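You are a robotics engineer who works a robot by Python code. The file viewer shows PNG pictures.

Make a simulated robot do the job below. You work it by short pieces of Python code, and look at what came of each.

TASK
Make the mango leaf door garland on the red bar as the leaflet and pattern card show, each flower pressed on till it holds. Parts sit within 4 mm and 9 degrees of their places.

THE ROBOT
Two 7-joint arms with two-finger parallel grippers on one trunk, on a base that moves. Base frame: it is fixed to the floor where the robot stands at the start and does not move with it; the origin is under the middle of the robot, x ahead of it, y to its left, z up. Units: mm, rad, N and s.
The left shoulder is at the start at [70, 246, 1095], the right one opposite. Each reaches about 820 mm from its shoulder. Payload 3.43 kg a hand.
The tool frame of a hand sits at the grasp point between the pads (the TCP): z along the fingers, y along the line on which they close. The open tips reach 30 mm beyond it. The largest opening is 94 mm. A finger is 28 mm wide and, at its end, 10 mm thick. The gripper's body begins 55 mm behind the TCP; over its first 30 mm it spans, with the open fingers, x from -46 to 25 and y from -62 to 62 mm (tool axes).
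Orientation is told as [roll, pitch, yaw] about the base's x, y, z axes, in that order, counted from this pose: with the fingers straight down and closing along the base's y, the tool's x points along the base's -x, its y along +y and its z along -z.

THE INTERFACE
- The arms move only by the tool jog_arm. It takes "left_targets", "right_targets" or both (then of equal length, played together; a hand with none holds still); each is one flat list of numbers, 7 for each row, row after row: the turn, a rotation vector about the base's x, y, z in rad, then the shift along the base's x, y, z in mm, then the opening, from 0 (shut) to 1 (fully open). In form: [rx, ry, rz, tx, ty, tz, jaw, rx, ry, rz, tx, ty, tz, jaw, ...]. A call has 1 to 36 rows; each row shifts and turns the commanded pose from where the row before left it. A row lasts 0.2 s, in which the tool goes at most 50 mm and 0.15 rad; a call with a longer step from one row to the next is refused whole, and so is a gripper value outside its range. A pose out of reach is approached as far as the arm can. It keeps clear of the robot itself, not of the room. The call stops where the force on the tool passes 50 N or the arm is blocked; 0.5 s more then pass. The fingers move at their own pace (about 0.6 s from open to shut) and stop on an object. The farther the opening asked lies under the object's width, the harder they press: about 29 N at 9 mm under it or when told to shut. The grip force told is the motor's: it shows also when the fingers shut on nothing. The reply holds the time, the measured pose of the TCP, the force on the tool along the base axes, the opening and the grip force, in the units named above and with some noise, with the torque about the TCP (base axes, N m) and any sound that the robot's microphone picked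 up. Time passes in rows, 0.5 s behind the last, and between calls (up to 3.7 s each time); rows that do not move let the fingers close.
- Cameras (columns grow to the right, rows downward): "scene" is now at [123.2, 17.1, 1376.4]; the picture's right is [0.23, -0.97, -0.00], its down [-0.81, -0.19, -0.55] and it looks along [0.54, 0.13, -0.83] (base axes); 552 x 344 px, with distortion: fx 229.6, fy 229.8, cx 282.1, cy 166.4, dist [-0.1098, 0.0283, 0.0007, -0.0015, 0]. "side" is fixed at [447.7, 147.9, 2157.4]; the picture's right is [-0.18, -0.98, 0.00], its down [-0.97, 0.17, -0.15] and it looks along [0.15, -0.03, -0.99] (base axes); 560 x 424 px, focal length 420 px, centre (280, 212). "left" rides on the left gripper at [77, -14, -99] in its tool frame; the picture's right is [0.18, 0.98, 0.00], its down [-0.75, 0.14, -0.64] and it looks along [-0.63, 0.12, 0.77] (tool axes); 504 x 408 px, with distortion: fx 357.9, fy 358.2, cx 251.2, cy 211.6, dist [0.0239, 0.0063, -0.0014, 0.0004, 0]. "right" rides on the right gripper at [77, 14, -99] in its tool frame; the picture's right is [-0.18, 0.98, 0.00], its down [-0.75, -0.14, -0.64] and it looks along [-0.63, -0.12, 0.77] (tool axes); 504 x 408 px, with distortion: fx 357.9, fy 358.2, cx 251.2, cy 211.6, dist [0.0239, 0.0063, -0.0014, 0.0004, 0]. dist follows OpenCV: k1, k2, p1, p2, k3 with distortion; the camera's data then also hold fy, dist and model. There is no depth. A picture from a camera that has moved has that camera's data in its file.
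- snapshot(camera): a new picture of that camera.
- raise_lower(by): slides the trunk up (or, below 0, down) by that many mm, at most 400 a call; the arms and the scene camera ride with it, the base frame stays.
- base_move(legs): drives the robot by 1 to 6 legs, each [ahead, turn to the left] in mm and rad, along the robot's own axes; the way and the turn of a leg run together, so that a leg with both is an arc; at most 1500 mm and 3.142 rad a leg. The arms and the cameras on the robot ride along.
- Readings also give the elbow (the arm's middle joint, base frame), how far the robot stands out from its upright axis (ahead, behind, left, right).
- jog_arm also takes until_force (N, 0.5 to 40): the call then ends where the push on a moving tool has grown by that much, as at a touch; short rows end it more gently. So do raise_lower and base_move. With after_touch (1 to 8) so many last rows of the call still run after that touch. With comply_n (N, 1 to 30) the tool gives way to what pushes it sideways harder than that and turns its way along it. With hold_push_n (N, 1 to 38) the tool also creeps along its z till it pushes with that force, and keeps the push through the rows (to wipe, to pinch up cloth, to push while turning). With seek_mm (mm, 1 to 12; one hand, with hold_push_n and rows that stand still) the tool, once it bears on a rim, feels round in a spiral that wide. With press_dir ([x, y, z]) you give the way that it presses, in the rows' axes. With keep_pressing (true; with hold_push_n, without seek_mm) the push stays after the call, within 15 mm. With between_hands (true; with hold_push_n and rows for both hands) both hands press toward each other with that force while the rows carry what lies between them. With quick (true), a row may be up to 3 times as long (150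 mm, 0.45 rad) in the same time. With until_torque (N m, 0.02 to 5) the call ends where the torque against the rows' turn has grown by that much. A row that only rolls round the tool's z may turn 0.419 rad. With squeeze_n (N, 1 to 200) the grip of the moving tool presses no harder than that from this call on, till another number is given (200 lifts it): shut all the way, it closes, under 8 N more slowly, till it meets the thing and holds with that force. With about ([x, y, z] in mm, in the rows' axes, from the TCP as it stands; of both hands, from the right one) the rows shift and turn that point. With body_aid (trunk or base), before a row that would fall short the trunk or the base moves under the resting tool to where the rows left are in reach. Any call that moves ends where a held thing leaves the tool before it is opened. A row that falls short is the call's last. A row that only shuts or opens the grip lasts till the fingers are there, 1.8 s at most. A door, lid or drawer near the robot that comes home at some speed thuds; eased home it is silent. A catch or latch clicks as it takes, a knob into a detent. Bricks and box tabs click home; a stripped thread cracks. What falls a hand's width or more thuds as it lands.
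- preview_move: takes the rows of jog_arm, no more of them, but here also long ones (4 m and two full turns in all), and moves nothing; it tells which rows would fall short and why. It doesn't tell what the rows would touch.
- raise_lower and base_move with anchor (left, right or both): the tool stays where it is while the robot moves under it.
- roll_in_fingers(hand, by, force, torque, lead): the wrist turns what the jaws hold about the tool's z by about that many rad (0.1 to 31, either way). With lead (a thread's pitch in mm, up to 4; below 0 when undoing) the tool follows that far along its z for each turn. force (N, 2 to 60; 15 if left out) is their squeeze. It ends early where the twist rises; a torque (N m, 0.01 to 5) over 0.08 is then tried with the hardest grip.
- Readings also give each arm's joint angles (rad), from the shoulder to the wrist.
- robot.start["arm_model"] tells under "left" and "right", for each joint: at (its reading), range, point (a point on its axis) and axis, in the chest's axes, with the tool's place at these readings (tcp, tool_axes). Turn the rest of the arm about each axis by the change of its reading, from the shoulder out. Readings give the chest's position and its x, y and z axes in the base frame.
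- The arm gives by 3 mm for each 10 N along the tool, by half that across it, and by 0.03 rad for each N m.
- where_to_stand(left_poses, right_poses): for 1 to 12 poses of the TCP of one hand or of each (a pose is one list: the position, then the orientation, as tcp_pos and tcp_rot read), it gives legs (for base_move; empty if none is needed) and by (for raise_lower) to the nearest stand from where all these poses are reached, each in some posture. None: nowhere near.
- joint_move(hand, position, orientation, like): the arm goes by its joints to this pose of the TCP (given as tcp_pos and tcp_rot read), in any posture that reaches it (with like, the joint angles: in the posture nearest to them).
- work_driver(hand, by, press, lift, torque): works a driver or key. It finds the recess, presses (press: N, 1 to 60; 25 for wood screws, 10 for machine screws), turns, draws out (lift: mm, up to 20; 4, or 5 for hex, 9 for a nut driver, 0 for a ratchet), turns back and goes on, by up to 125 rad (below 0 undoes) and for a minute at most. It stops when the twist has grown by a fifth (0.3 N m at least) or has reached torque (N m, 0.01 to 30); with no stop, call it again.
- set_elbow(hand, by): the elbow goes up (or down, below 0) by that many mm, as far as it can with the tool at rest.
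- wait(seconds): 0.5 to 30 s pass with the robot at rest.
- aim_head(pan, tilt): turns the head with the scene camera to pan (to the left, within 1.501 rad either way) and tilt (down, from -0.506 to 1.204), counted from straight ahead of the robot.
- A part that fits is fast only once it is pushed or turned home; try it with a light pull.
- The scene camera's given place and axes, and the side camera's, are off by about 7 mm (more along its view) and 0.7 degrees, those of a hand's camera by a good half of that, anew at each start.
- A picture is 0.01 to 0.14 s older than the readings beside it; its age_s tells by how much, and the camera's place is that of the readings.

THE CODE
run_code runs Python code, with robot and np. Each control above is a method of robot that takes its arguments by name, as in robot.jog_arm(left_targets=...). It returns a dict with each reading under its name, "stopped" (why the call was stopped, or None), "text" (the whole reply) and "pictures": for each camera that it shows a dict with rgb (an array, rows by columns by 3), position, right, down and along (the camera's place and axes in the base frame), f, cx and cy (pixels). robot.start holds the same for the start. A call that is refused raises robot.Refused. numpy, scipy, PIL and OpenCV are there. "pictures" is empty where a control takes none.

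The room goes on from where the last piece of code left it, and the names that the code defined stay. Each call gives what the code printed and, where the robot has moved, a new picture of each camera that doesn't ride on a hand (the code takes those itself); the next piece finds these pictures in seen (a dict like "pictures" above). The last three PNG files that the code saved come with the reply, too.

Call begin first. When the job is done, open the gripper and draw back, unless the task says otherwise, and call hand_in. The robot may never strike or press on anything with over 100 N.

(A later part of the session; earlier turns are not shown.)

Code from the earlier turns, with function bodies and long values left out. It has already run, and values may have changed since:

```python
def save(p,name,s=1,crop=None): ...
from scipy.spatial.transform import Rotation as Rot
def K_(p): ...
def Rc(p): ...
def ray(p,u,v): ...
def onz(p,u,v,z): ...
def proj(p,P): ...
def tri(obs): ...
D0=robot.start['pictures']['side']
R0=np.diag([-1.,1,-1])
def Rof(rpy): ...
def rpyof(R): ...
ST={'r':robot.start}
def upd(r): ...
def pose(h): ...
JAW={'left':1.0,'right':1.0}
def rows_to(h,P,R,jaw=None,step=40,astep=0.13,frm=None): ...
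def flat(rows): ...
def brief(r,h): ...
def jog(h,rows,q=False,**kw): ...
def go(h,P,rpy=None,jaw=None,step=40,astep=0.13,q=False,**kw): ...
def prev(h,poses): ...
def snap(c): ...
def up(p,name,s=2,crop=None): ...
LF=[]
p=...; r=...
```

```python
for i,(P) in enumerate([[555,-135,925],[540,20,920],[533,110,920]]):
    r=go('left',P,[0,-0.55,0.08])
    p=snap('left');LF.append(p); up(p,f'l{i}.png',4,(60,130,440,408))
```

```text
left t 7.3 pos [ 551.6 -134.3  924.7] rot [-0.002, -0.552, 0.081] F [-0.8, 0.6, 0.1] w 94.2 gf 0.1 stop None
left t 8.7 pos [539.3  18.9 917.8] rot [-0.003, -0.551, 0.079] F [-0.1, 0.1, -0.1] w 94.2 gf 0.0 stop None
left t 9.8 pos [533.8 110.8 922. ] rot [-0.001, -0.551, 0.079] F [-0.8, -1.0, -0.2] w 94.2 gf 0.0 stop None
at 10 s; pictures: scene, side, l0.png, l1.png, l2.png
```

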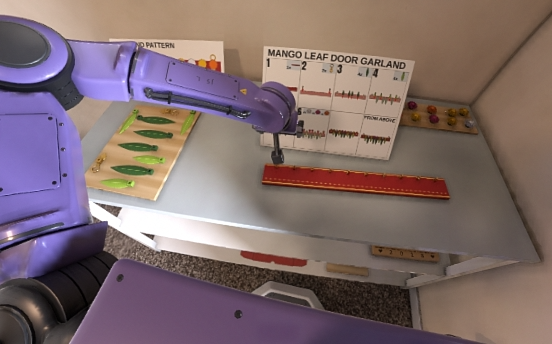

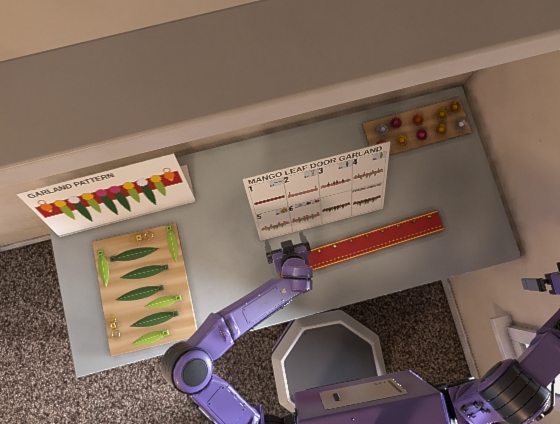

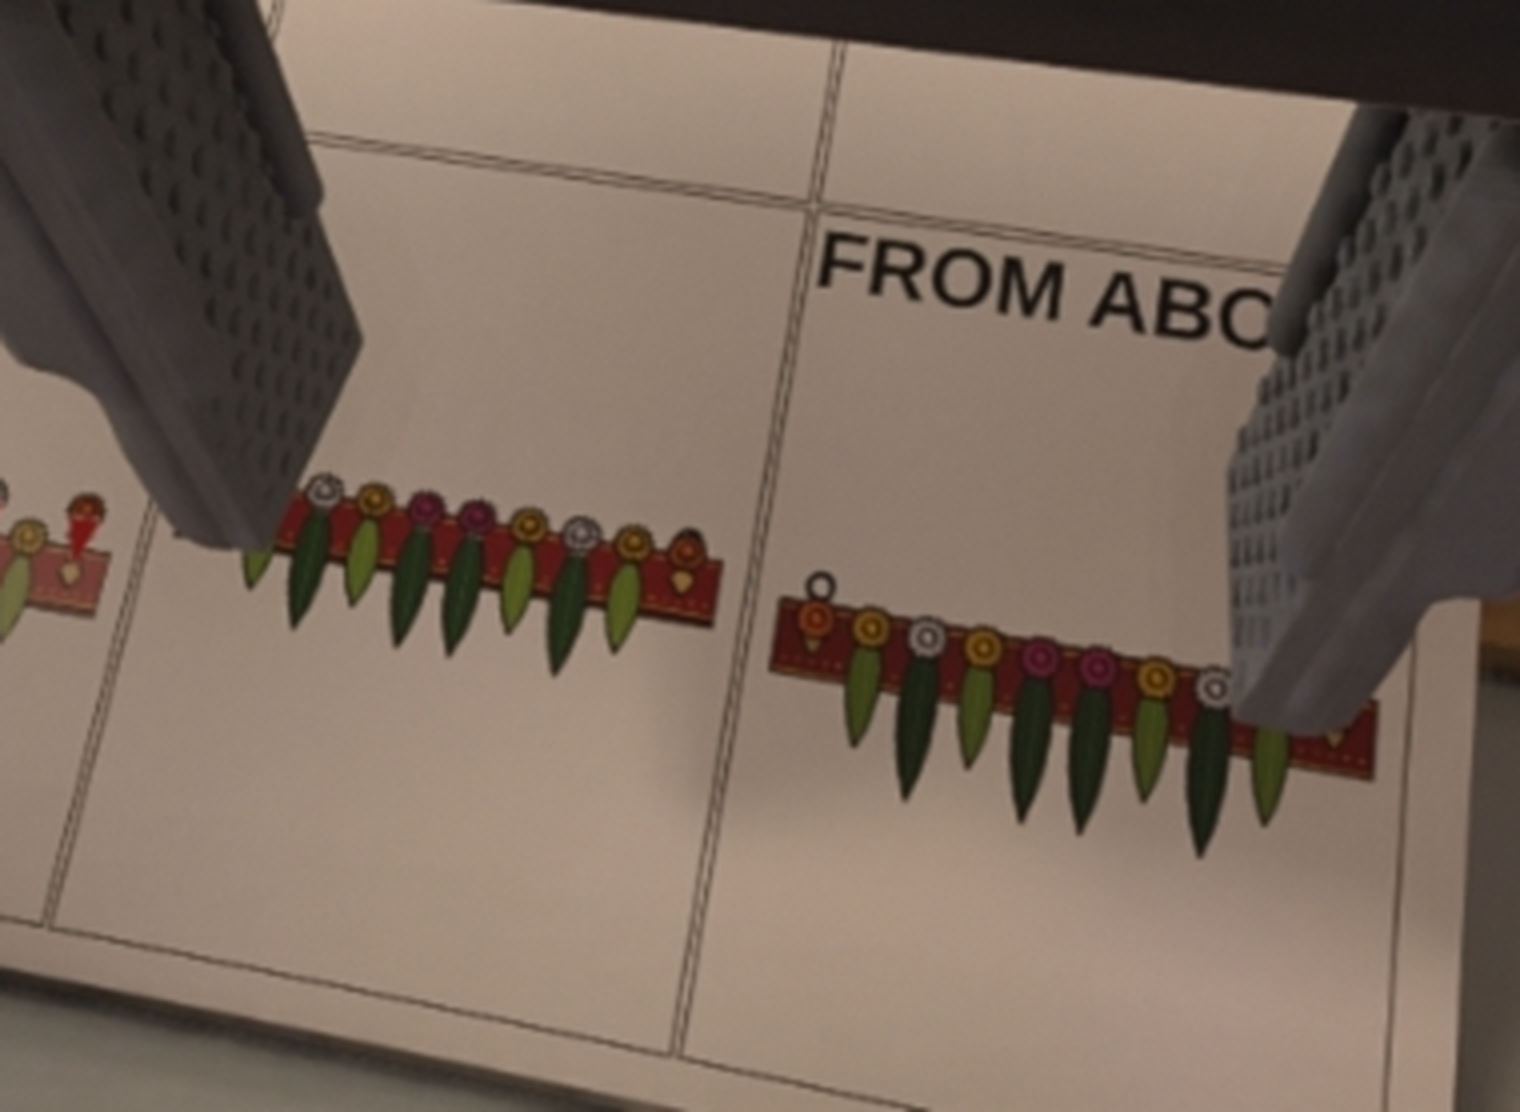

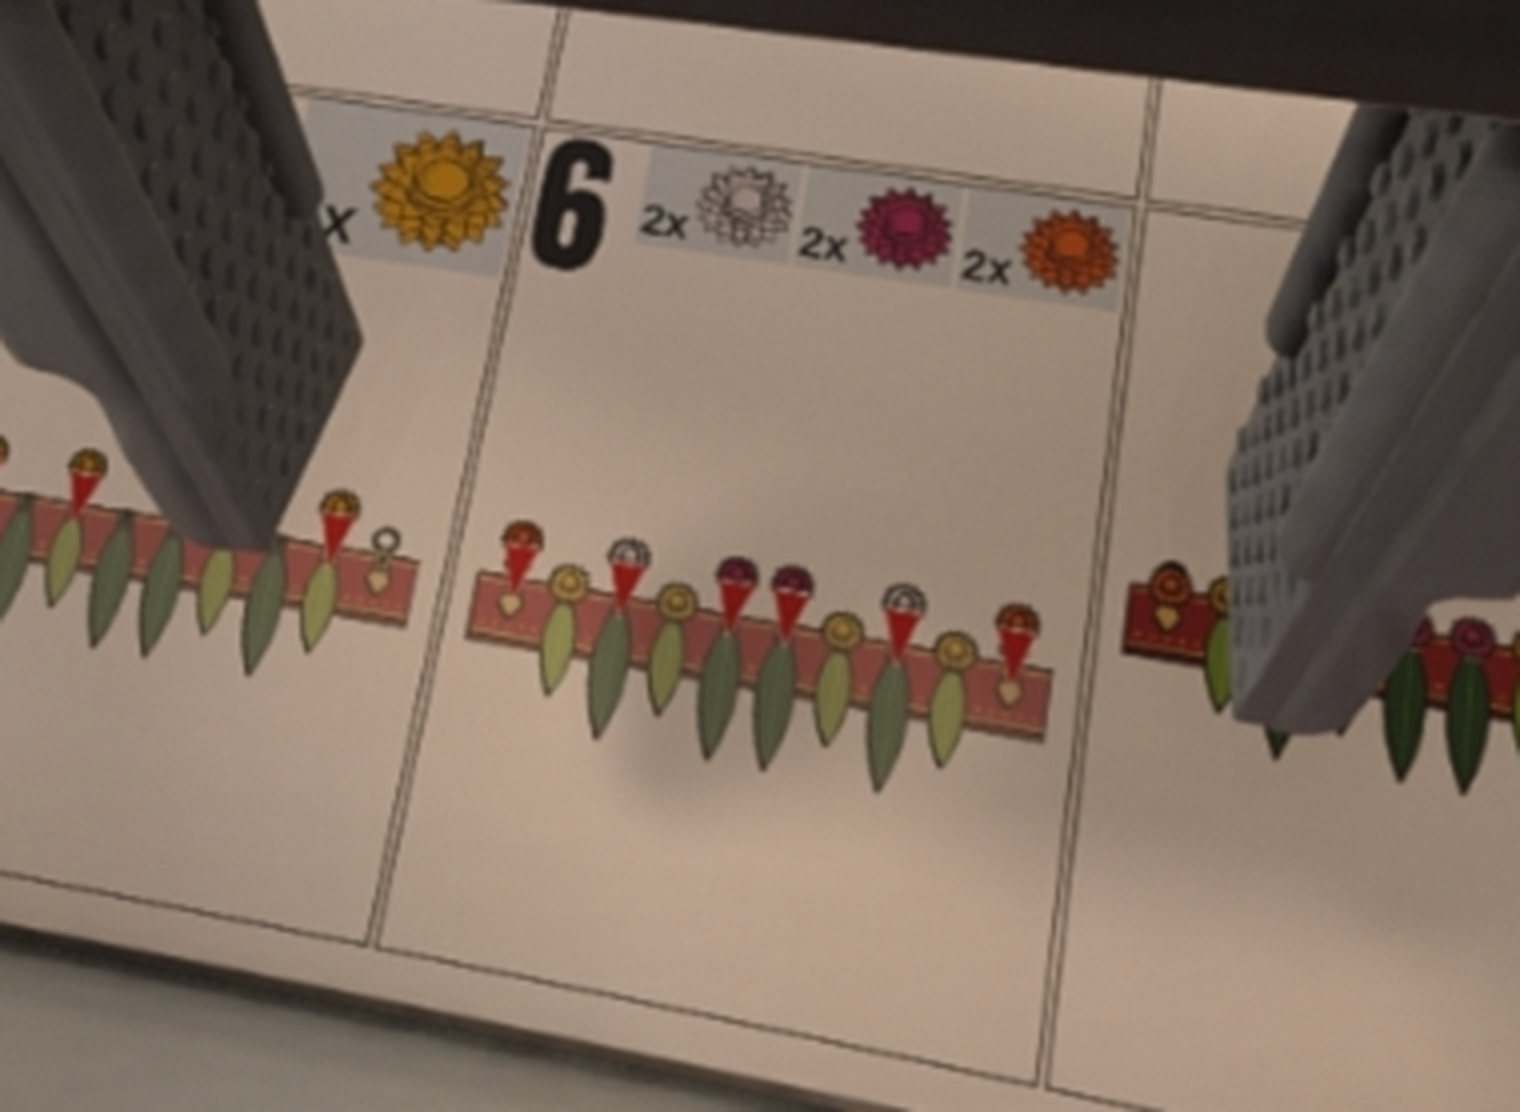

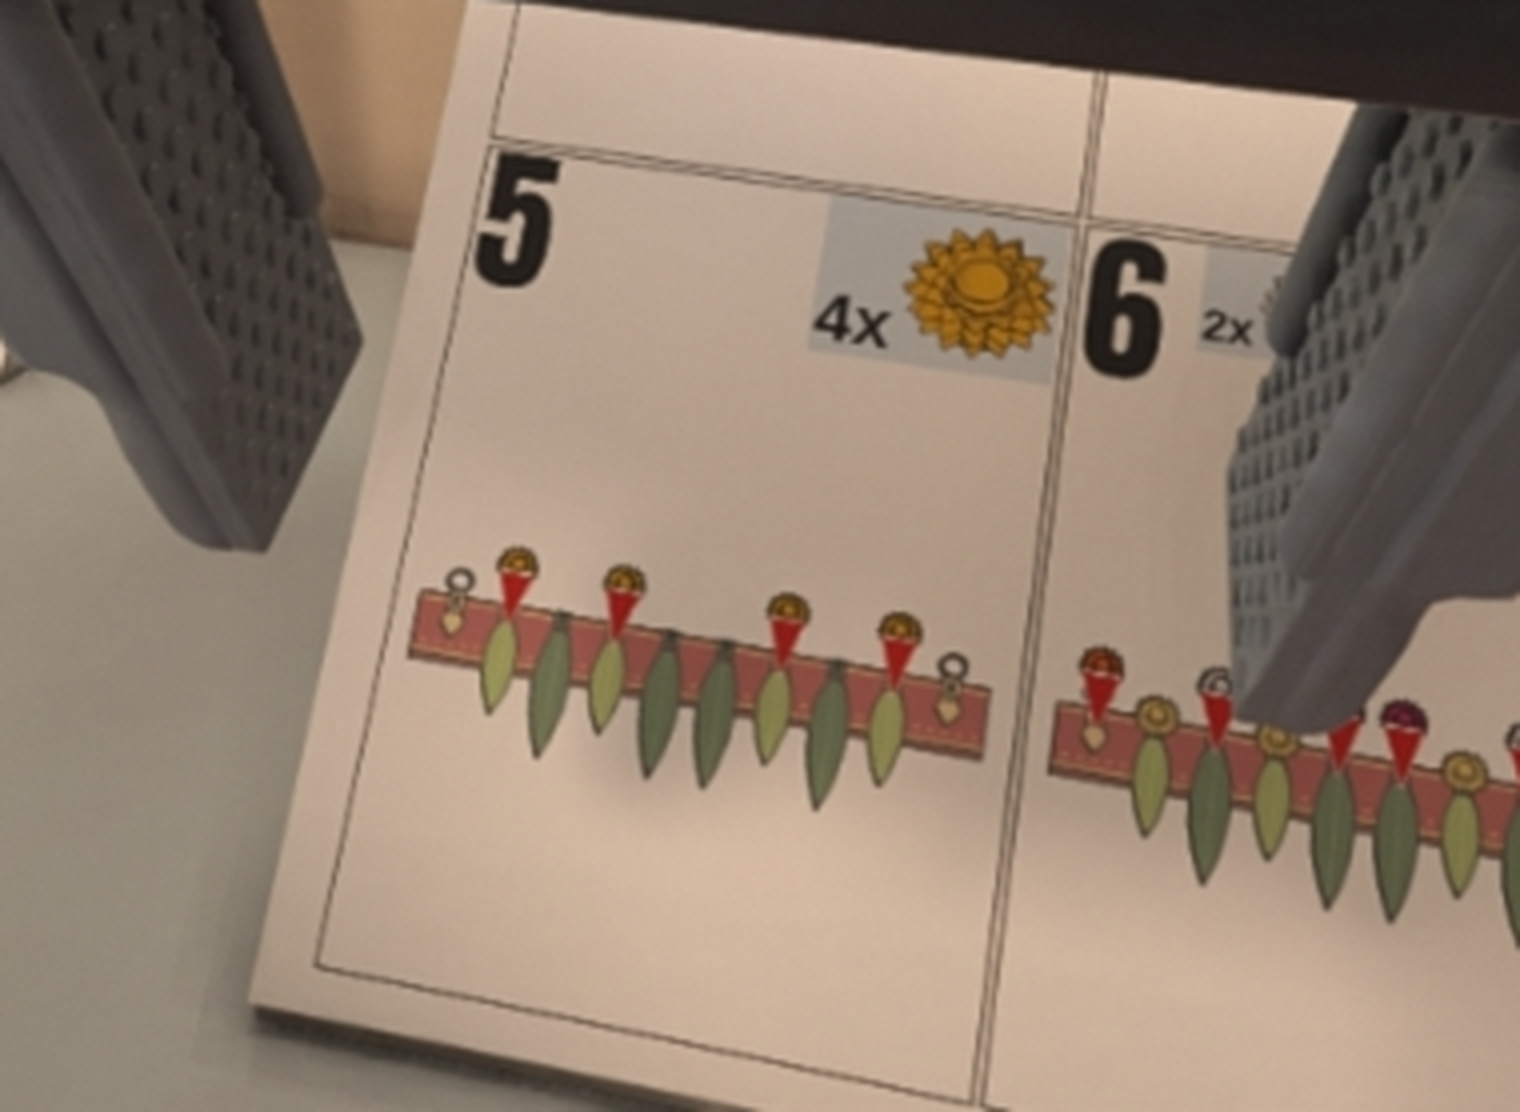

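```python
BP=[]
for i,(P) in enumerate([[510,100,900],[500,100,850],[505,40,850]]):
    r=go('left',P,[0,0,0.1])
    p=snap('left');BP.append(p); up(p,f'l{i}.png',3,(0,110,504,408))
```

```text
left t 11.3 pos [509.1  98.3 900.3] rot [0.005, 0.008, 0.1] F [0.1, 0.6, -1.0] w 94.2 gf 0.1 stop None
left t 12.1 pos [498.9 101.6 849. ] rot [0.001, -0.002, 0.096] F [-0.7, -0.3, 0.5] w 94.2 gf 0.0 stop None
left t 13.1 pos [505.5  40.4 852.2] rot [0.0, 0.001, 0.108] F [0.6, -0.2, 0.1] w 94.2 gf 0.1 stop None
at 13 s; pictures: scene, side, l0.png, l1.png, l2.png
```

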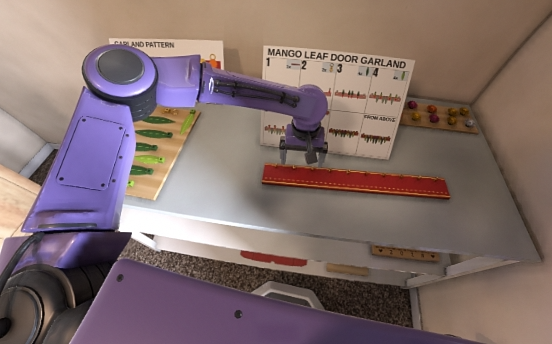

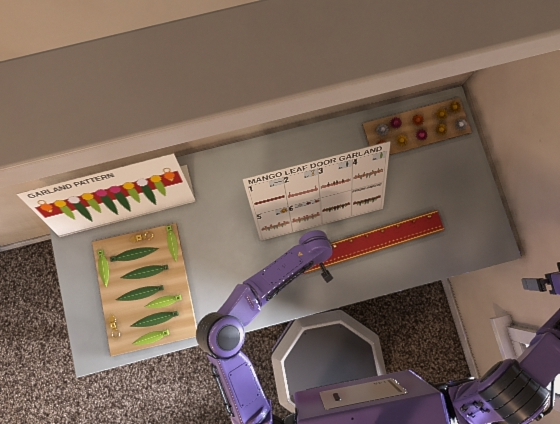

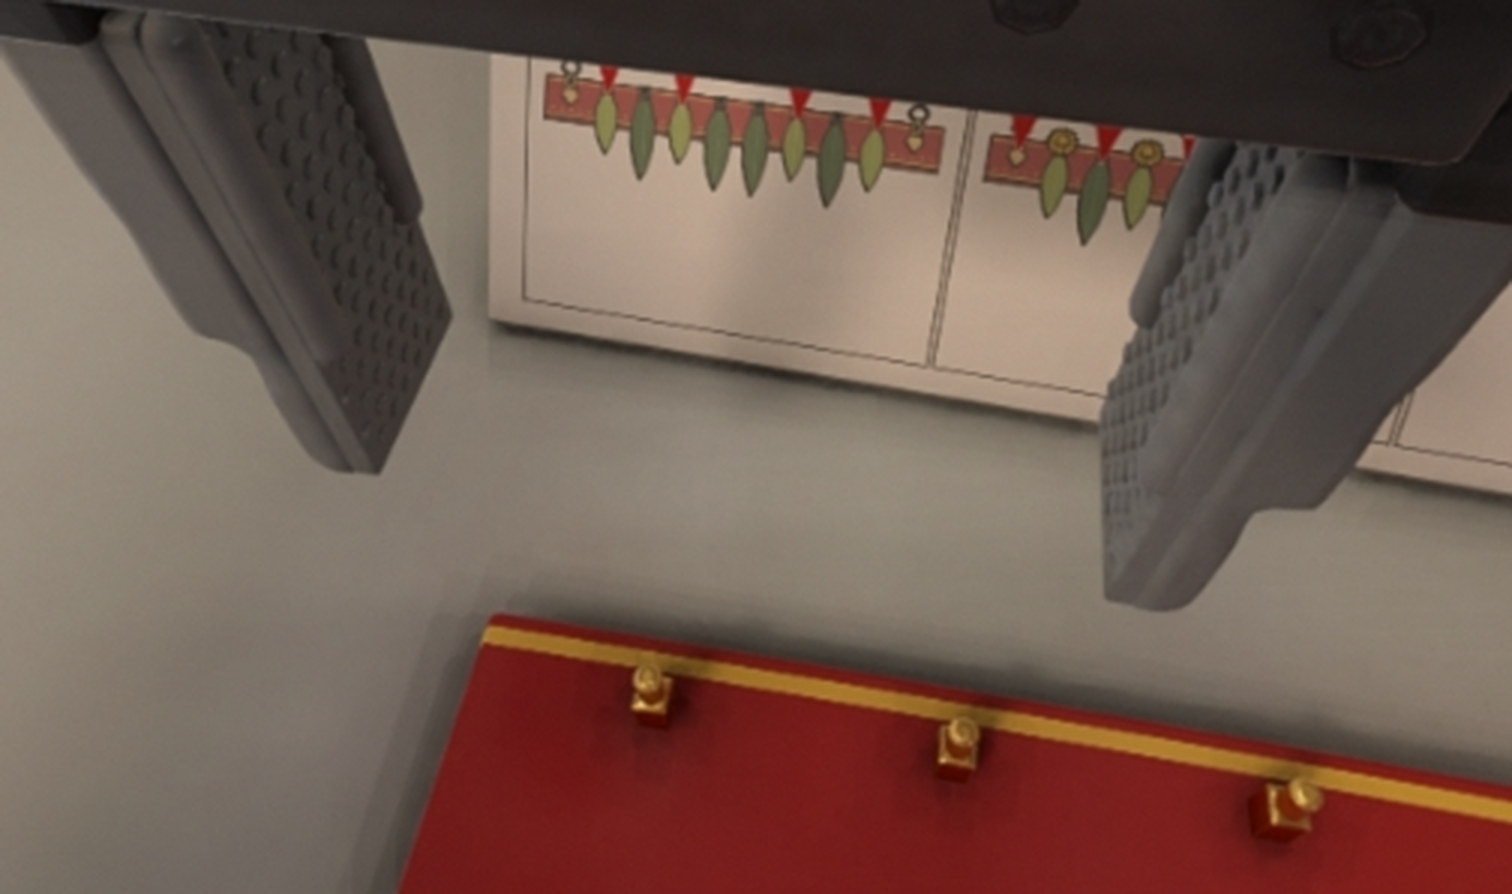

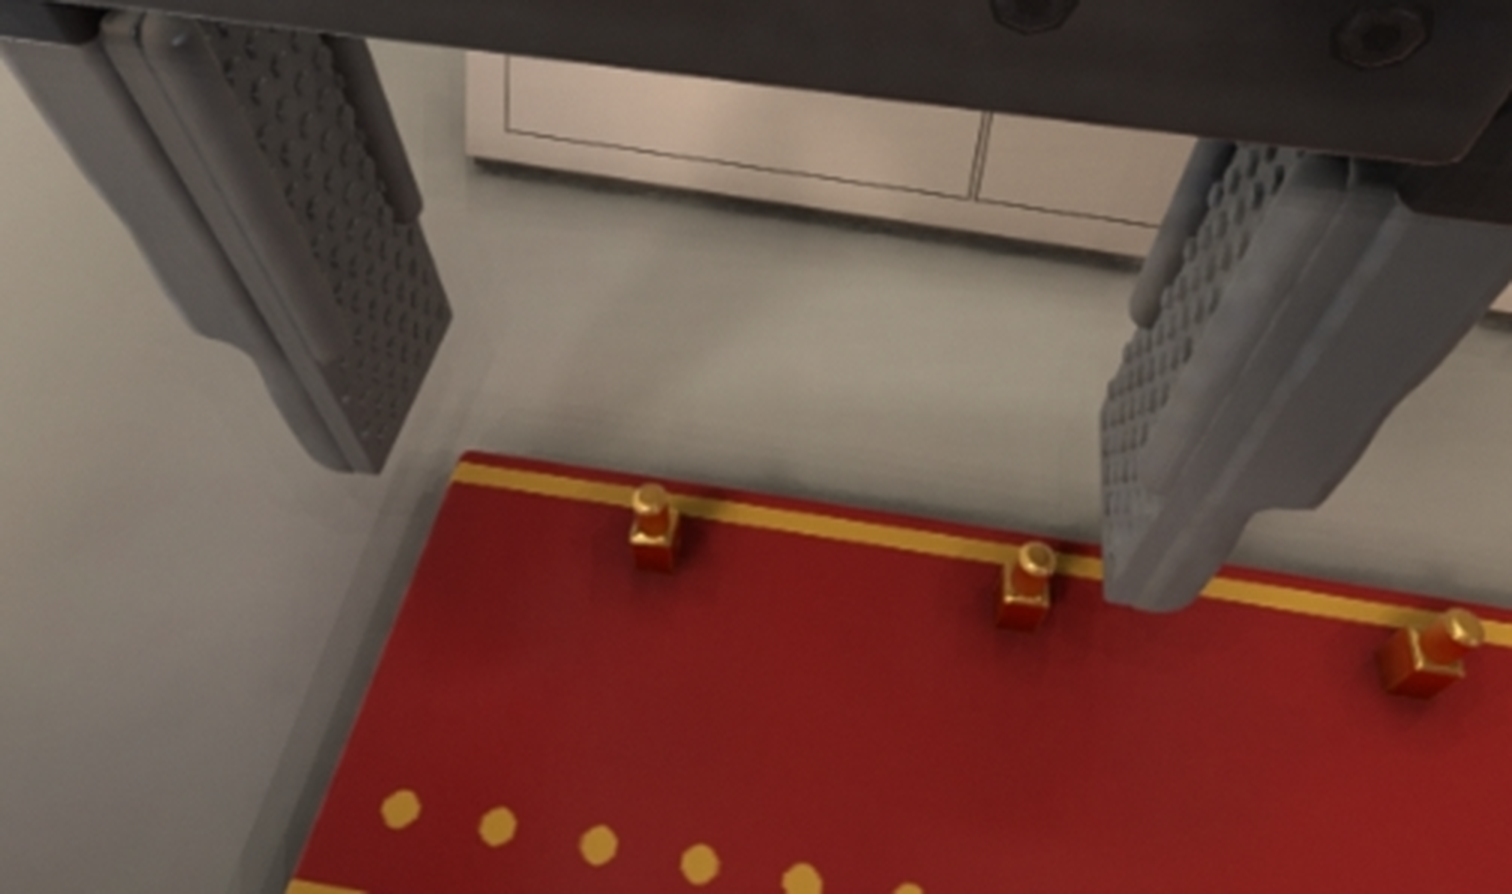

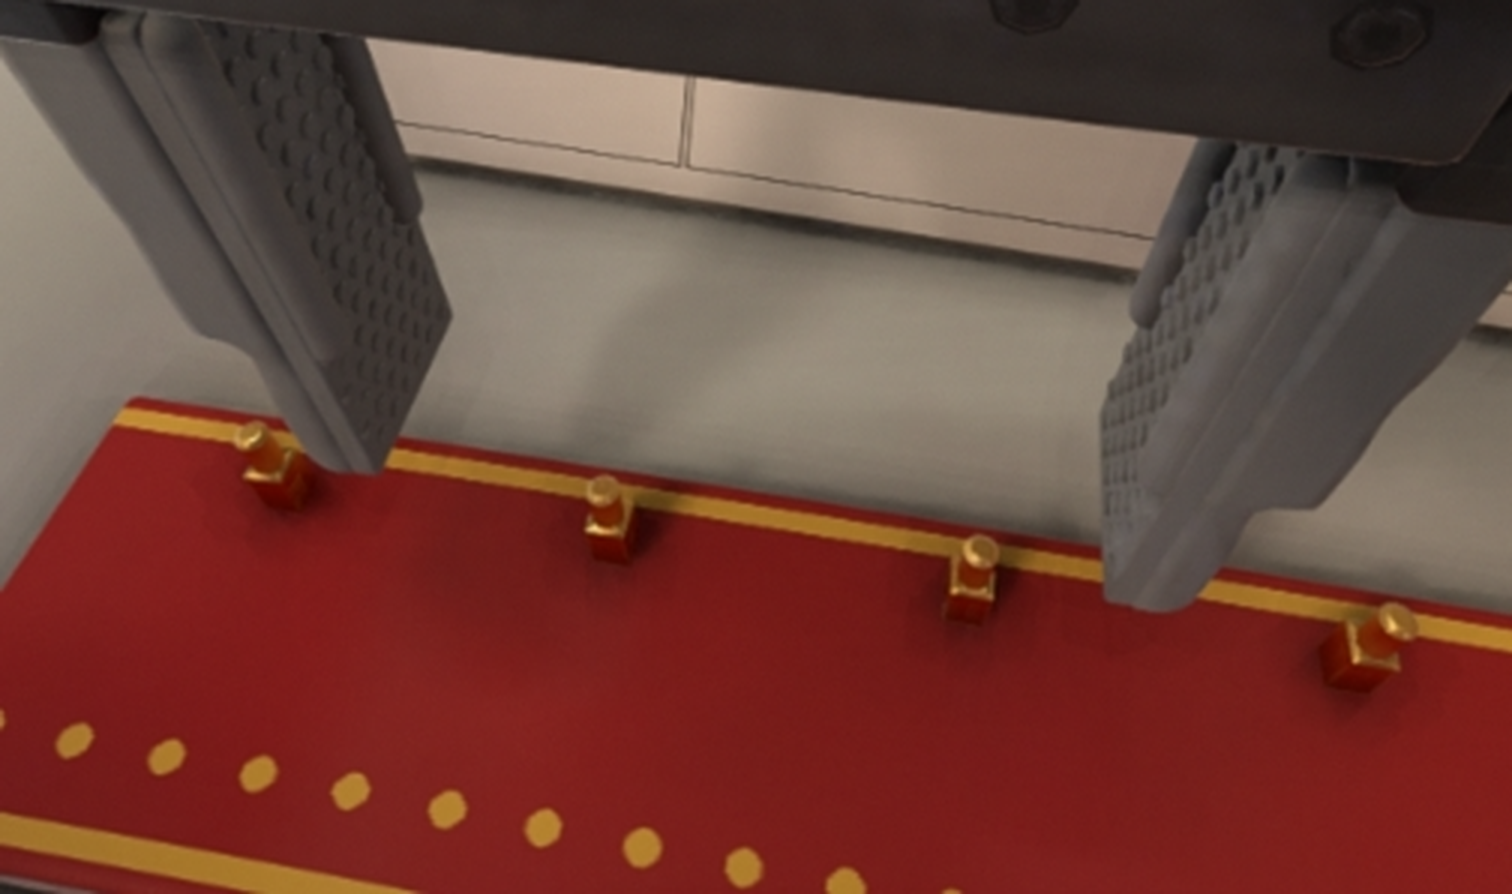

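```python
go('left',[500,100,930],[0,0,0.1])
LB=[]
for i,(P,rp) in enumerate([([480,580,960],[0,0,0.08]),([620,590,980],[0,0,0.08]),([620,600,1000],[0,-0.55,0.08])]):
    r=go('left',P,rp)
    p=snap('left');LB.append(p); up(p,f'l{i}.png',3,(0,110,504,408))
```

```text
left t 14.3 pos [500.3 100.7 929.6] rot [-0.001, -0.003, 0.097] F [0.3, -0.5, 0.4] w 94.2 gf 0.2 stop None
left t 17.4 pos [479.7 579.9 960. ] rot [-0.003, 0.002, 0.079] F [0.2, -0.4, 0.2] w 94.2 gf 0.1 stop None
left t 18.8 pos [591.3 587.7 973.2] rot [0.001, -0.001, 0.081] F [-0.4, 1.3, -0.3] w 94.2 gf 0.1 stop None
   >> left hand out of reach, approached as far as the arm can: row 4 (row 4: the arm is stretched; short by 28.0 mm and 0.0 rad)
left t 20.3 pos [ 620.2  599.3 1002.3] rot [0.004, -0.553, 0.075] F [0.8, 0.2, 0.8] w 94.2 gf 0.2 stop None
at 20 s; pictures: scene, side, l0.png, l1.png, l2.png
```

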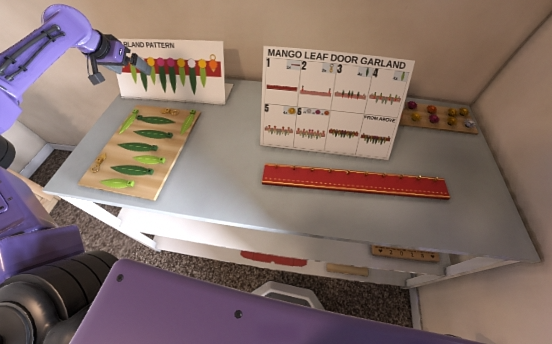

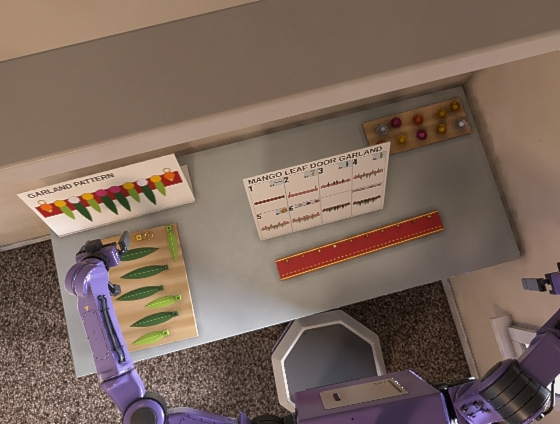

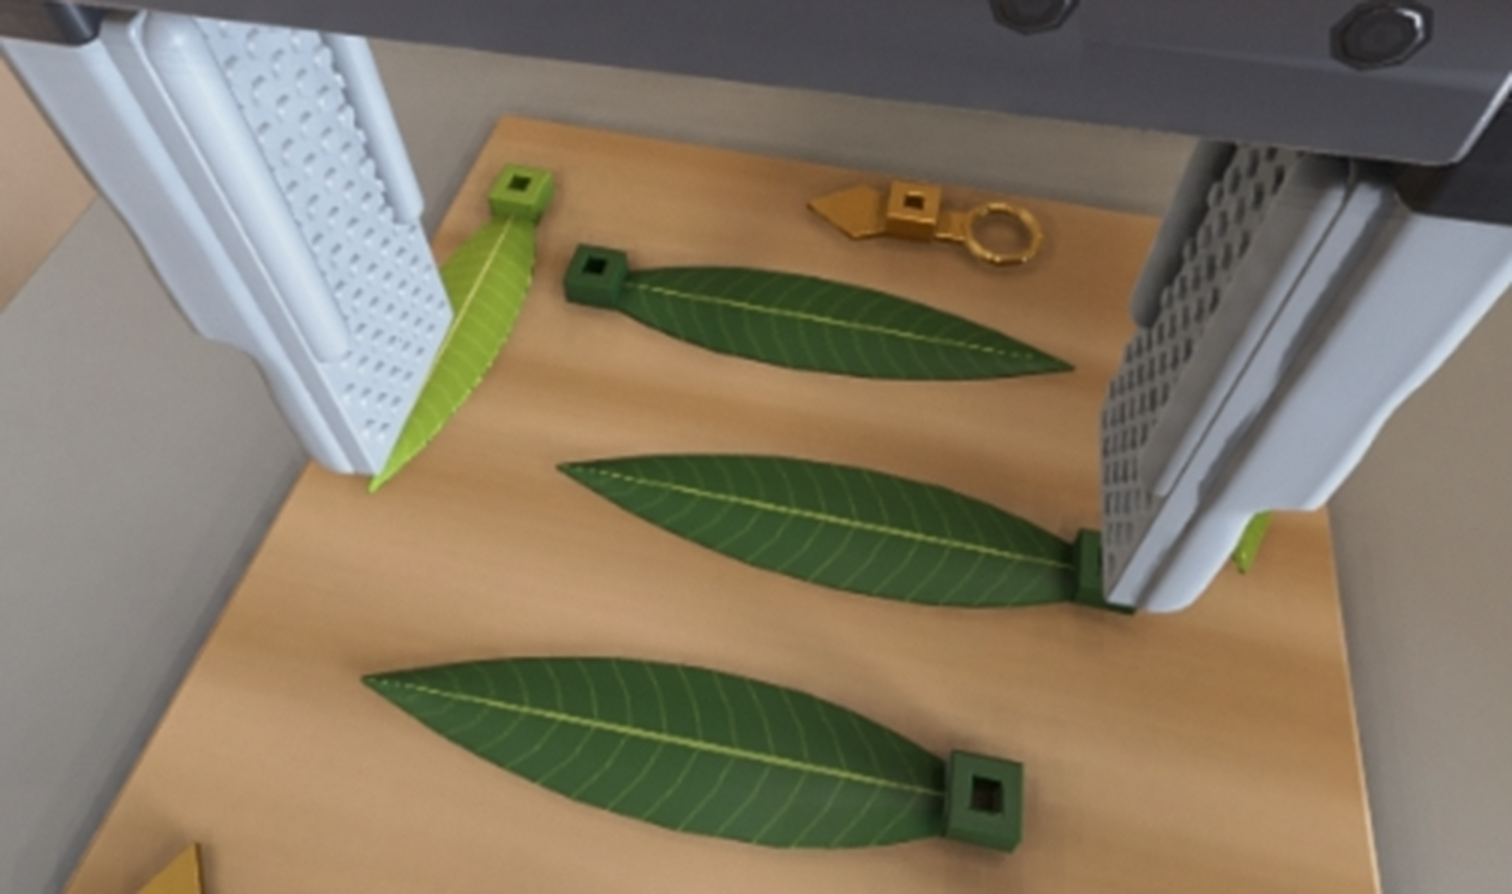

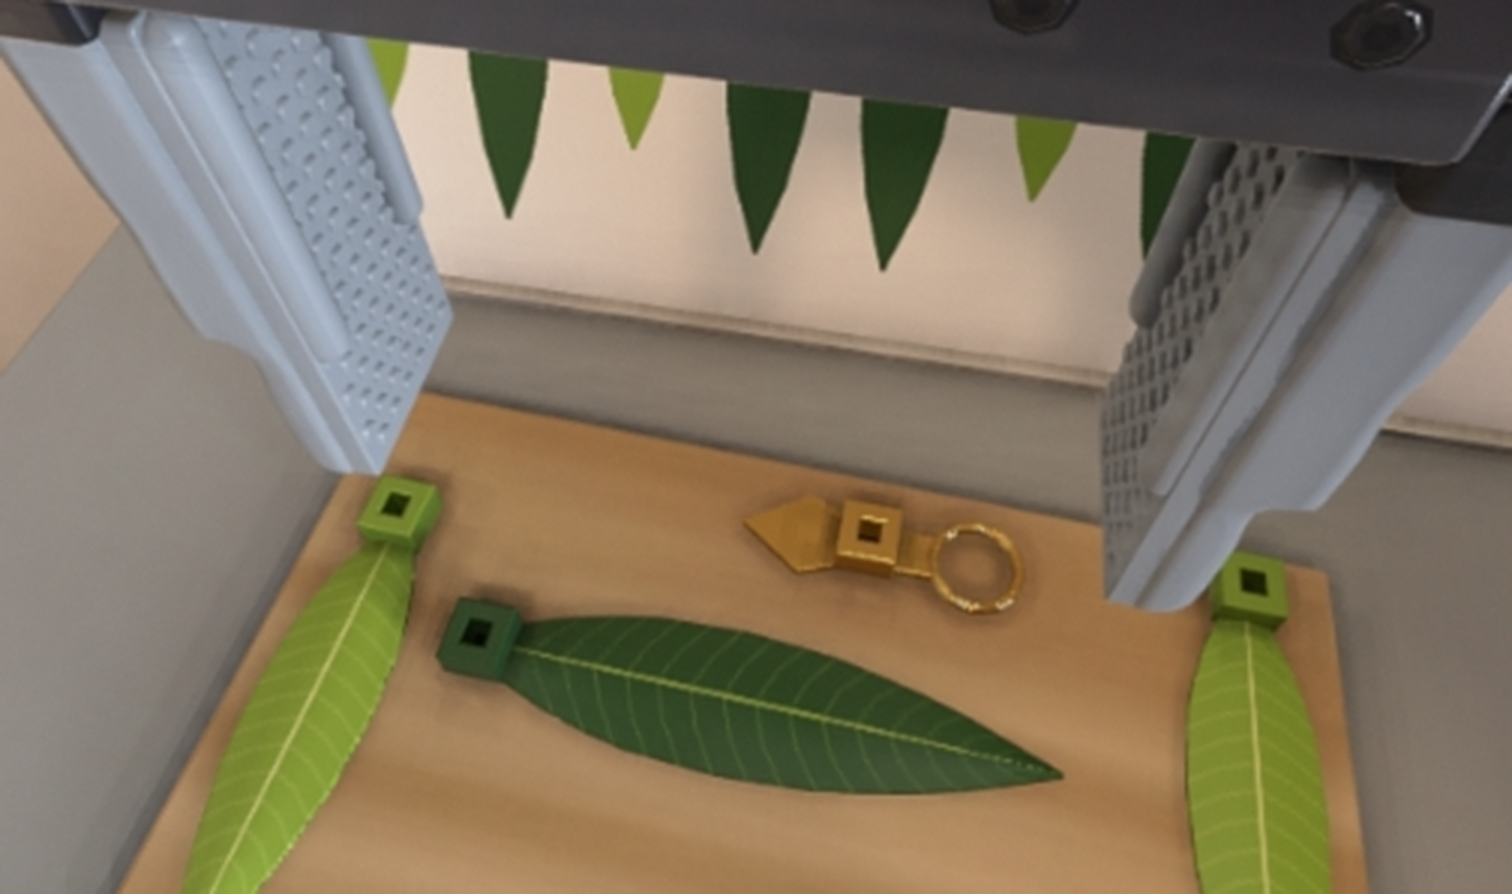

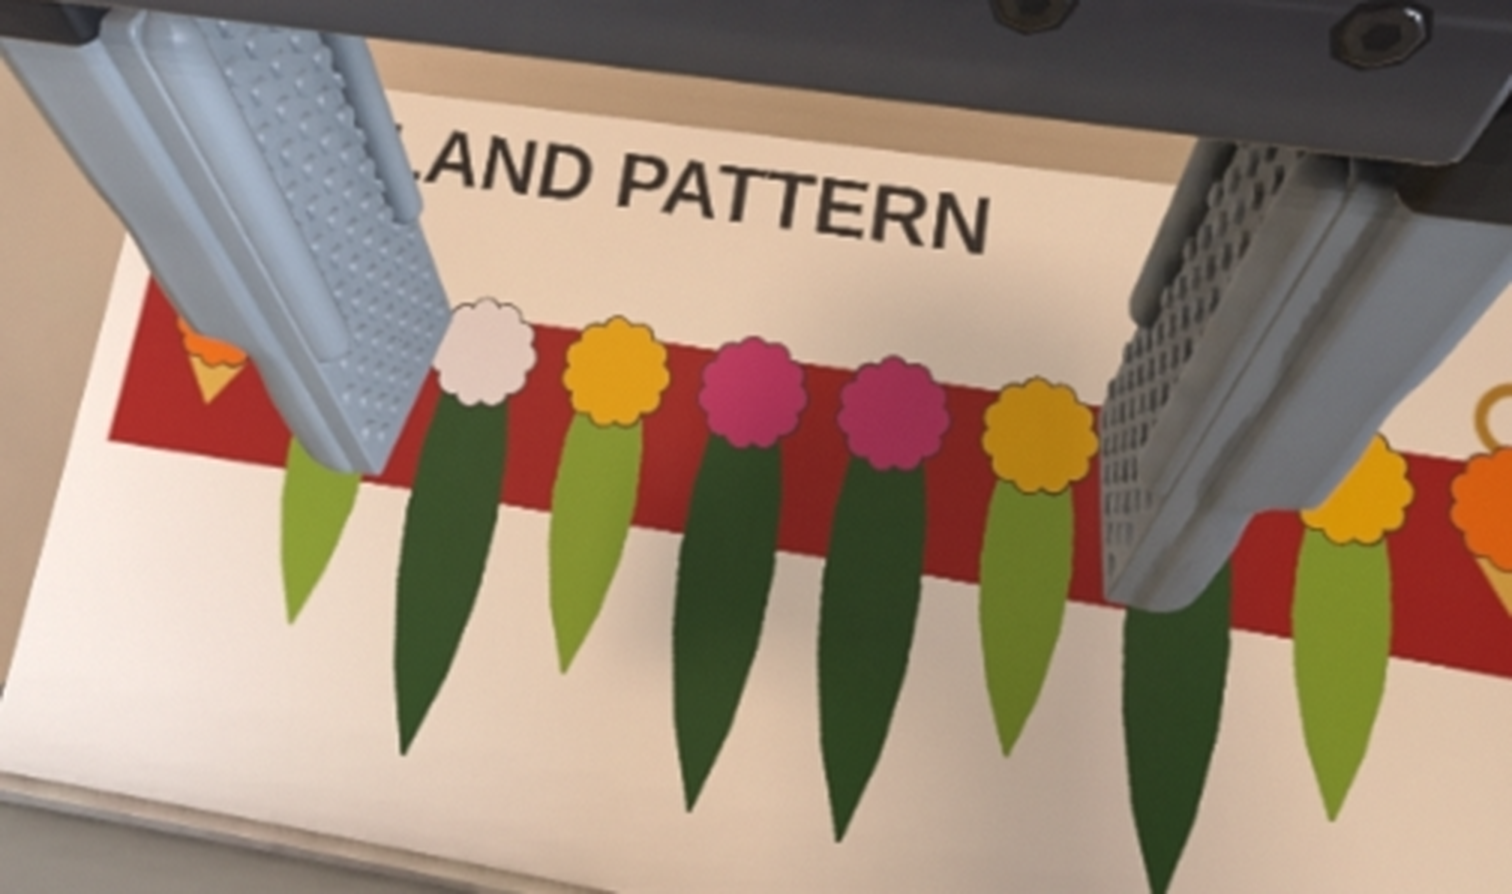

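```python
fl={'Wfar':(1147,388),'Mfar':(1187,368),'Ofar':(1253,358),'Y1':(1326,341),'Y2':(1366,319),'Onear':(1143,437),'Y3':(1206,419),'Mnear':(1265,403),'Y4':(1324,386),'Wnear':(1384,372)}
FL0={k:onz(D0,u/3,v/3,800) for k,(u,v) in fl.items()}
for k,v in FL0.items(): print(k,v)
lv={'Ha':(417,713),'Hb':(340,971),'La':(506,684),'Lb':(301,758),'Lc':(535,893),'Ld':(497,998),'Da':(338,776),'Db':(497,801),'Dc':(484,863),'Dd':(528,941)}
LV0={k:onz(D0,u/3,v/3,790) for k,(u,v) in lv.items()}
for k,v in LV0.items(): print(k,v)
for k in ['Y2','Wnear','Onear','Wfar']:
    for pit in (0,-0.4,-0.7):
        P=FL0[k]
        r=robot.where_to_stand(right_poses=[[P[0],P[1],815,0,pit,0]]); print(k,pit,r['text'])
for k in ['Lb','Ha','Hb','La','Da']:
    for pit in (0,):
        P=LV0[k]
        r=robot.where_to_stand(left_poses=[[P[0],P[1],815,0,pit,0]]); print(k,pit,r['text'])
```

```text
Wfar [ 873.97 -279.48  800.  ]
Mfar [ 889.08 -328.96  800.  ]
Ofar [ 887.52 -404.99  800.  ]
Y1 [ 892.66 -490.96  800.  ]
Y2 [ 910.25 -541.86  800.  ]
Onear [ 818.76 -262.88  800.  ]
Y3 [ 826.82 -336.9   800.  ]
Mnear [ 833.42 -406.29  800.  ]
Y4 [ 841.2  -476.25  800.  ]
Wnear [ 845.36 -546.77  800.  ]
Ha [655.55 578.69 790.  ]
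Hb [398.58 692.79 790.  ]
La [670.01 478.97 790.  ]
Lb [629.1  708.47 790.  ]
Lc [442.4  478.93 790.  ]
Ld [342.05 533.36 790.  ]
Da [602.75 671.26 790.  ]
Db [545.95 505.71 790.  ]
Dc [483.18 528.24 790.  ]
Dd [394.28 493.17 790.  ]
Y2 0 legs: None
by: None
Y2 -0.4 legs: None
by: None
Y2 -0.7 legs: [[0.0, -1.571], [375.0, 0.0], [0.0, 2.618]]
by: -100.0
Wnear 0 legs: None
by: None
Wnear -0.4 legs: [[0.0, -1.571], [375.0, 0.0], [0.0, 2.618]]
by: -100.0
Wnear -0.7 legs: [[0.0, -1.571], [375.0, 0.0], [0.0, 2.618]]
by: 0.0
Onear 0 legs: [[0.0, -1.571], [150.0, 0.0], [0.0, 2.618]]
by: -100.0
Onear -0.4 legs: [[0.0, -1.571], [150.0, 0.0], [0.0, 2.618]]
by: -100.0
Onear -0.7 legs: [[0.0, 0.524]]
by: -100.0
Wfar 0 legs: None
by: None
Wfar -0.4 legs: [[0.0, -1.571], [150.0, 0.0], [0.0, 2.618]]
by: -100.0
Wfar -0.7 legs: [[0.0, -1.571], [150.0, 0.0], [0.0, 2.618]]
by: -100.0
Lb 0 legs: [[0.0, -1.571], [-300.0, 0.0], [0.0, 1.047]]
by: -100.0
Ha 0 legs: [[0.0, -1.571], [-225.0, 0.0], [0.0, 1.047]]
by: -100.0
Hb 0 legs: [[0.0, -1.571], [-75.0, 0.0], [0.0, 1.571]]
by: 0.0
La 0 legs: [[0.0, -1.571], [-225.0, 0.0], [0.0, 1.047]]
by: 0.0
Da 0 legs: [[0.0, -1.571], [-300.0, 0.0], [0.0, 1.309]]
by: 0.0
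at 20 s; pictures: scene, side
```

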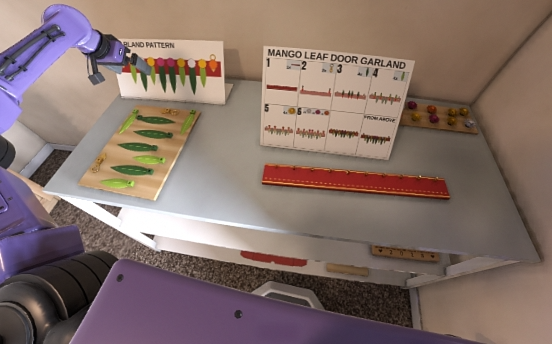

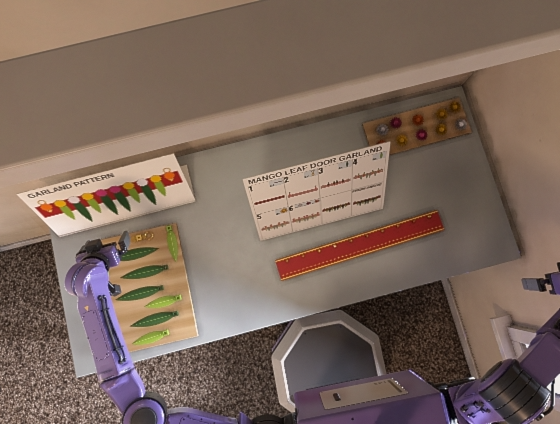

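```python
AM=robot.start['arm_model']
def fk_chest(h,q):
    m=AM[h];R=np.eye(3);t=np.zeros(3);pts=[];axs=[]
    for i in range(7):
        a=np.array(m['axis'][i],float);a/=np.linalg.norm(a);p=np.array(m['point'][i],float)
        pts.append(R@p+t);axs.append(R@a)
        Ri=Rot.from_rotvec(a*(q[i]-m['at'][i])).as_matrix()
        t=R@(p-Ri@p)+t;R=R@Ri
    return R@np.array(m['tcp'])+t,R@np.array(m['tool_axes']).T,np.array(pts),np.array(axs)
def Rz(a): return Rot.from_rotvec([0,0,a]).as_matrix()
def fk(h,q,stand):
    x,y,th,z=stand;P,R,pts,axs=fk_chest(h,q);B=Rz(th);c=np.array([x,y,z])
    return B@P+c,B@R,pts@B.T+c,axs@B.T
def stand_now():
    r=ST['r'];c=r['chest position'];return (c[0],c[1],r['robot x, y, heading'][2],c[2])
for h in('left','right'):
    P,R,pts,axs=fk(h,ST['r'][h+'_joint angles'],stand_now());print(P,ST['r'][h+'_tcp_pos'],rpyof(R),ST['r'][h+'_tcp_rot']);print(pts)
print(fk_chest('left',np.zeros(7)))
print(fk_chest('right',np.zeros(7)))
go('left',[480,400,980],[0,0,0.1]);r=go('left',[480,60,900],[0,0,0.1])
```

```text
[ 620.29  598.76 1002.51] [620.2, 599.3, 1002.3] [ 0.   -0.55  0.08] [0.004, -0.553, 0.075]
[[  70.4   176.5  1095.5 ]
 [  70.4   245.7  1095.5 ]
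 [ 100.05  325.37 1113.16]
 [ 197.28  501.53 1151.57]
 [ 297.21  549.26 1160.15]
 [ 520.86  590.43 1164.2 ]
 [ 549.69  592.88 1117.43]]
[ 315.17 -520.72 1097.67] [312.9, -519.9, 1097.8] [-0. -0.  0.] [0.001, 0.0, 0.001]
[[  70.4  -177.6  1095.5 ]
 [  70.4  -246.8  1095.5 ]
 [  96.22 -233.39 1177.38]
 [ 171.48 -227.6  1367.68]
 [ 226.34 -323.91 1360.04]
 [ 314.89 -520.58 1287.67]
 [ 314.91 -520.59 1232.67]]
(array([  69.83,  246.34, -813.91]), array([[-1., -0., -0.],
       [-0.,  1., -0.],
       [ 0., -0., -1.]]), array([[  69.9 ,  177.1 ,    0.1 ],
       [  69.9 ,  246.3 ,    0.1 ],
       [  69.9 ,  246.39,  -86.72],
       [  40.24,  246.37, -289.41],
       [  69.85,  246.35, -396.47],
       [  69.9 ,  246.29, -623.91],
       [  69.92,  246.34, -678.91]]), array([[ 0.  , -1.  ,  0.  ],
       [ 1.  ,  0.  , -0.  ],
       [-0.  , -0.  ,  1.  ],
       [ 0.  ,  1.  , -0.  ],
       [ 0.  ,  0.  ,  1.  ],
       [ 0.  , -0.87,  0.5 ],
       [ 0.  ,  0.  ,  1.  ]]))
(array([  70.18, -246.2 , -813.91]), array([[-1.,  0.,  0.],
       [ 0.,  1.,  0.],
       [-0.,  0., -1.]]), array([[  69.9 , -177.  ,    0.1 ],
       [  69.9 , -246.2 ,    0.1 ],
       [  69.91, -246.2 ,  -86.79],
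       [  40.34, -246.22, -289.37],
       [  70.12, -246.23, -396.41],
       [  70.18, -246.22, -623.91],
       [  70.11, -246.22, -678.91]]), array([[ 0.  , -1.  ,  0.  ],
       [-1.  ,  0.  , -0.  ],
       [ 0.  , -0.  , -1.  ],
       [ 0.  ,  1.  ,  0.  ],
       [ 0.  ,  0.  , -1.  ],
       [ 0.  , -0.87, -0.5 ],
       [ 0.  ,  0.  , -1.  ]]))
left t 22.2 pos [481.2 400.4 979.8] rot [0.003, -0.003, 0.105] F [-0.5, 0.1, -0.5] w 94.2 gf 0.1 stop None
left t 24.5 pos [480.   58.9 900.5] rot [0.003, 0.007, 0.102] F [-0.7, 1.0, -1.2] w 94.2 gf 0.1 stop None
at 24 s; pictures: scene, side
```

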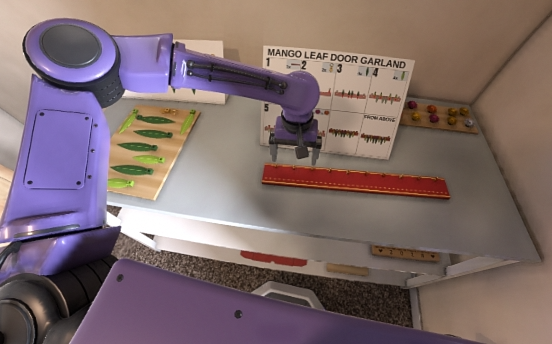

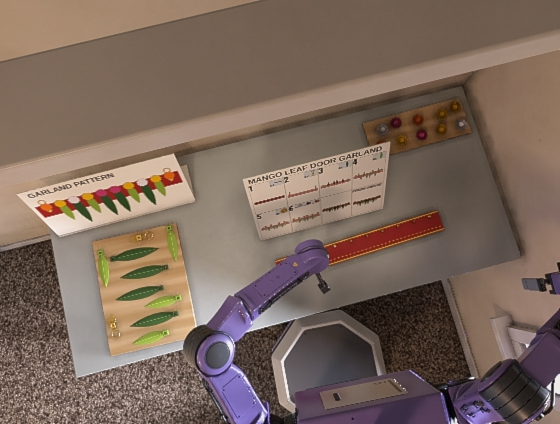

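```python
import time,datetime
t=time.time()
for i in range(4):
    r=robot.snapshot(camera='left');p=r['pictures']['left'];print(list(r.keys()),p['position'],np.round(p['along'],4).tolist(),np.round(p['right'],4).tolist())
print(time.time()-t);t=time.time()
for i in range(4):
    r=upd(robot.wait(seconds=0.5));brief(r,'left');print(r['left_joint angles'],r['robot x, y, heading'],r['chest position'])
print(time.time()-t)
```

```text
['stopped', 'text', 'taken', 'pictures'] [405.1  37.4 999.2] [0.6096, 0.1848, -0.7708] [-0.2823, 0.9593, 0.0068]
['stopped', 'text', 'taken', 'pictures'] [405.1  37.4 999.2] [0.6096, 0.1848, -0.7708] [-0.2823, 0.9593, 0.0068]
['stopped', 'text', 'taken', 'pictures'] [405.1  37.4 999.2] [0.6096, 0.1848, -0.7708] [-0.2823, 0.9593, 0.0068]
['stopped', 'text', 'taken', 'pictures'] [405.1  37.4 999.2] [0.6096, 0.1848, -0.7708] [-0.2823, 0.9593, 0.0068]
3.0542232990264893
left t 25.0 pos [480.5  60.1 898.9] rot [-0.004, 0.006, 0.101] F [0.3, -0.3, 0.6] w 94.2 gf 0.1 stop None
[2.072, 0.374, 0.983, 1.73, -0.74, -1.36, 1.604] [-0.3, 0.0, -0.0] [0.2, 0.7, 1093.8]
left t 25.5 pos [480.5  60.1 899. ] rot [-0.004, 0.006, 0.101] F [-0.1, 0.4, -0.8] w 94.2 gf 0.1 stop None
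[2.073, 0.374, 0.983, 1.73, -0.74, -1.36, 1.604] [-0.3, 0.0, -0.0] [0.2, 0.7, 1093.8]
left t 26.0 pos [480.5  60.2 899. ] rot [-0.004, 0.006, 0.101] F [0.2, -0.4, 0.4] w 94.2 gf 0.1 stop None
[2.073, 0.374, 0.983, 1.73, -0.74, -1.36, 1.604] [-0.3, 0.0, -0.0] [0.2, 0.7, 1093.8]
left t 26.5 pos [480.5  60.1 899. ] rot [-0.004, 0.006, 0.101] F [0.2, -0.2, 0.7] w 94.2 gf 0.0 stop None
[2.073, 0.374, 0.983, 1.73, -0.74, -1.36, 1.604] [-0.3, 0.0, -0.0] [0.2, 0.7, 1093.8]
1.644197940826416
at 26 s; pictures: scene, side
```

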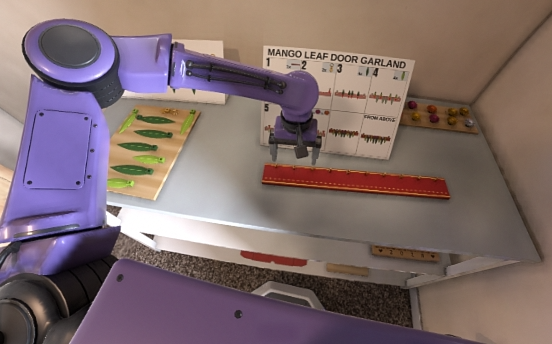

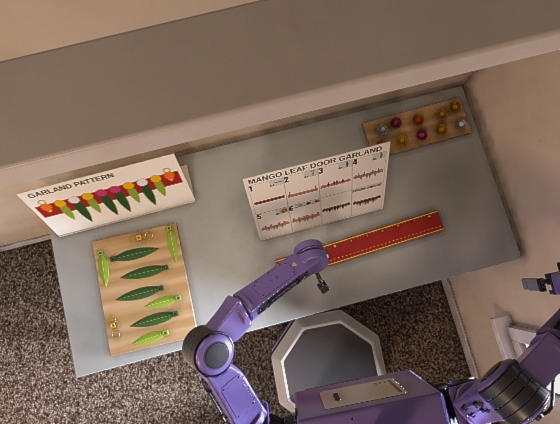

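```python
def settle(s=0.8): return upd(robot.wait(seconds=s))
def look(h,s=0.8):
    settle(s); return snap(h)
CAM_T={'left':np.array([77,-14,-99.]),'right':np.array([77,14,-99.])}
def aim_pose(h,X,rpy,dist,ang=0.47):
    R=Rof(rpy); d=np.array([-np.sin(ang),0,np.cos(ang)])
    return np.array(X)-R@(np.array([77,0,-99.])+dist*d)
X=[455,95,788]
views=[([0,0,0.1],200),([0,0,0.1],290),([0,0,0.8],210),([0,0,1.5],210),([0.3,0,1.5],260),([0,0,0.7],270),([0,-0.4,0.1],230),([0.35,0,0.1],230),([-0.35,0,0.1],230),([0,0.25,0.1],230),([0,0,-0.7],210),([0,0,-1.4],210),([0,-0.3,-1.4],250)]
for v in views: print(aim_pose('left',X,*v))
prev('left',[(aim_pose('left',X,*v),v[0]) for v in views])
```

```text
[441.49  93.64 867.31]
[400.93  89.58 947.55]
[442.39  82.01 876.23]
[453.72  76.94 876.23]
[491.27  51.58 914.88]
[420.37  65.83 929.72]
[389.01  88.38 875.11]
[431.6   56.1  887.63]
[424.34 128.47 887.63]
[454.92  94.99 897.48]
[441.15 106.66 876.23]
[451.92 112.84 876.23]
[442.9  165.18 895.65]
24 rows: every row is in reach
at 26 s; pictures: scene, side
```

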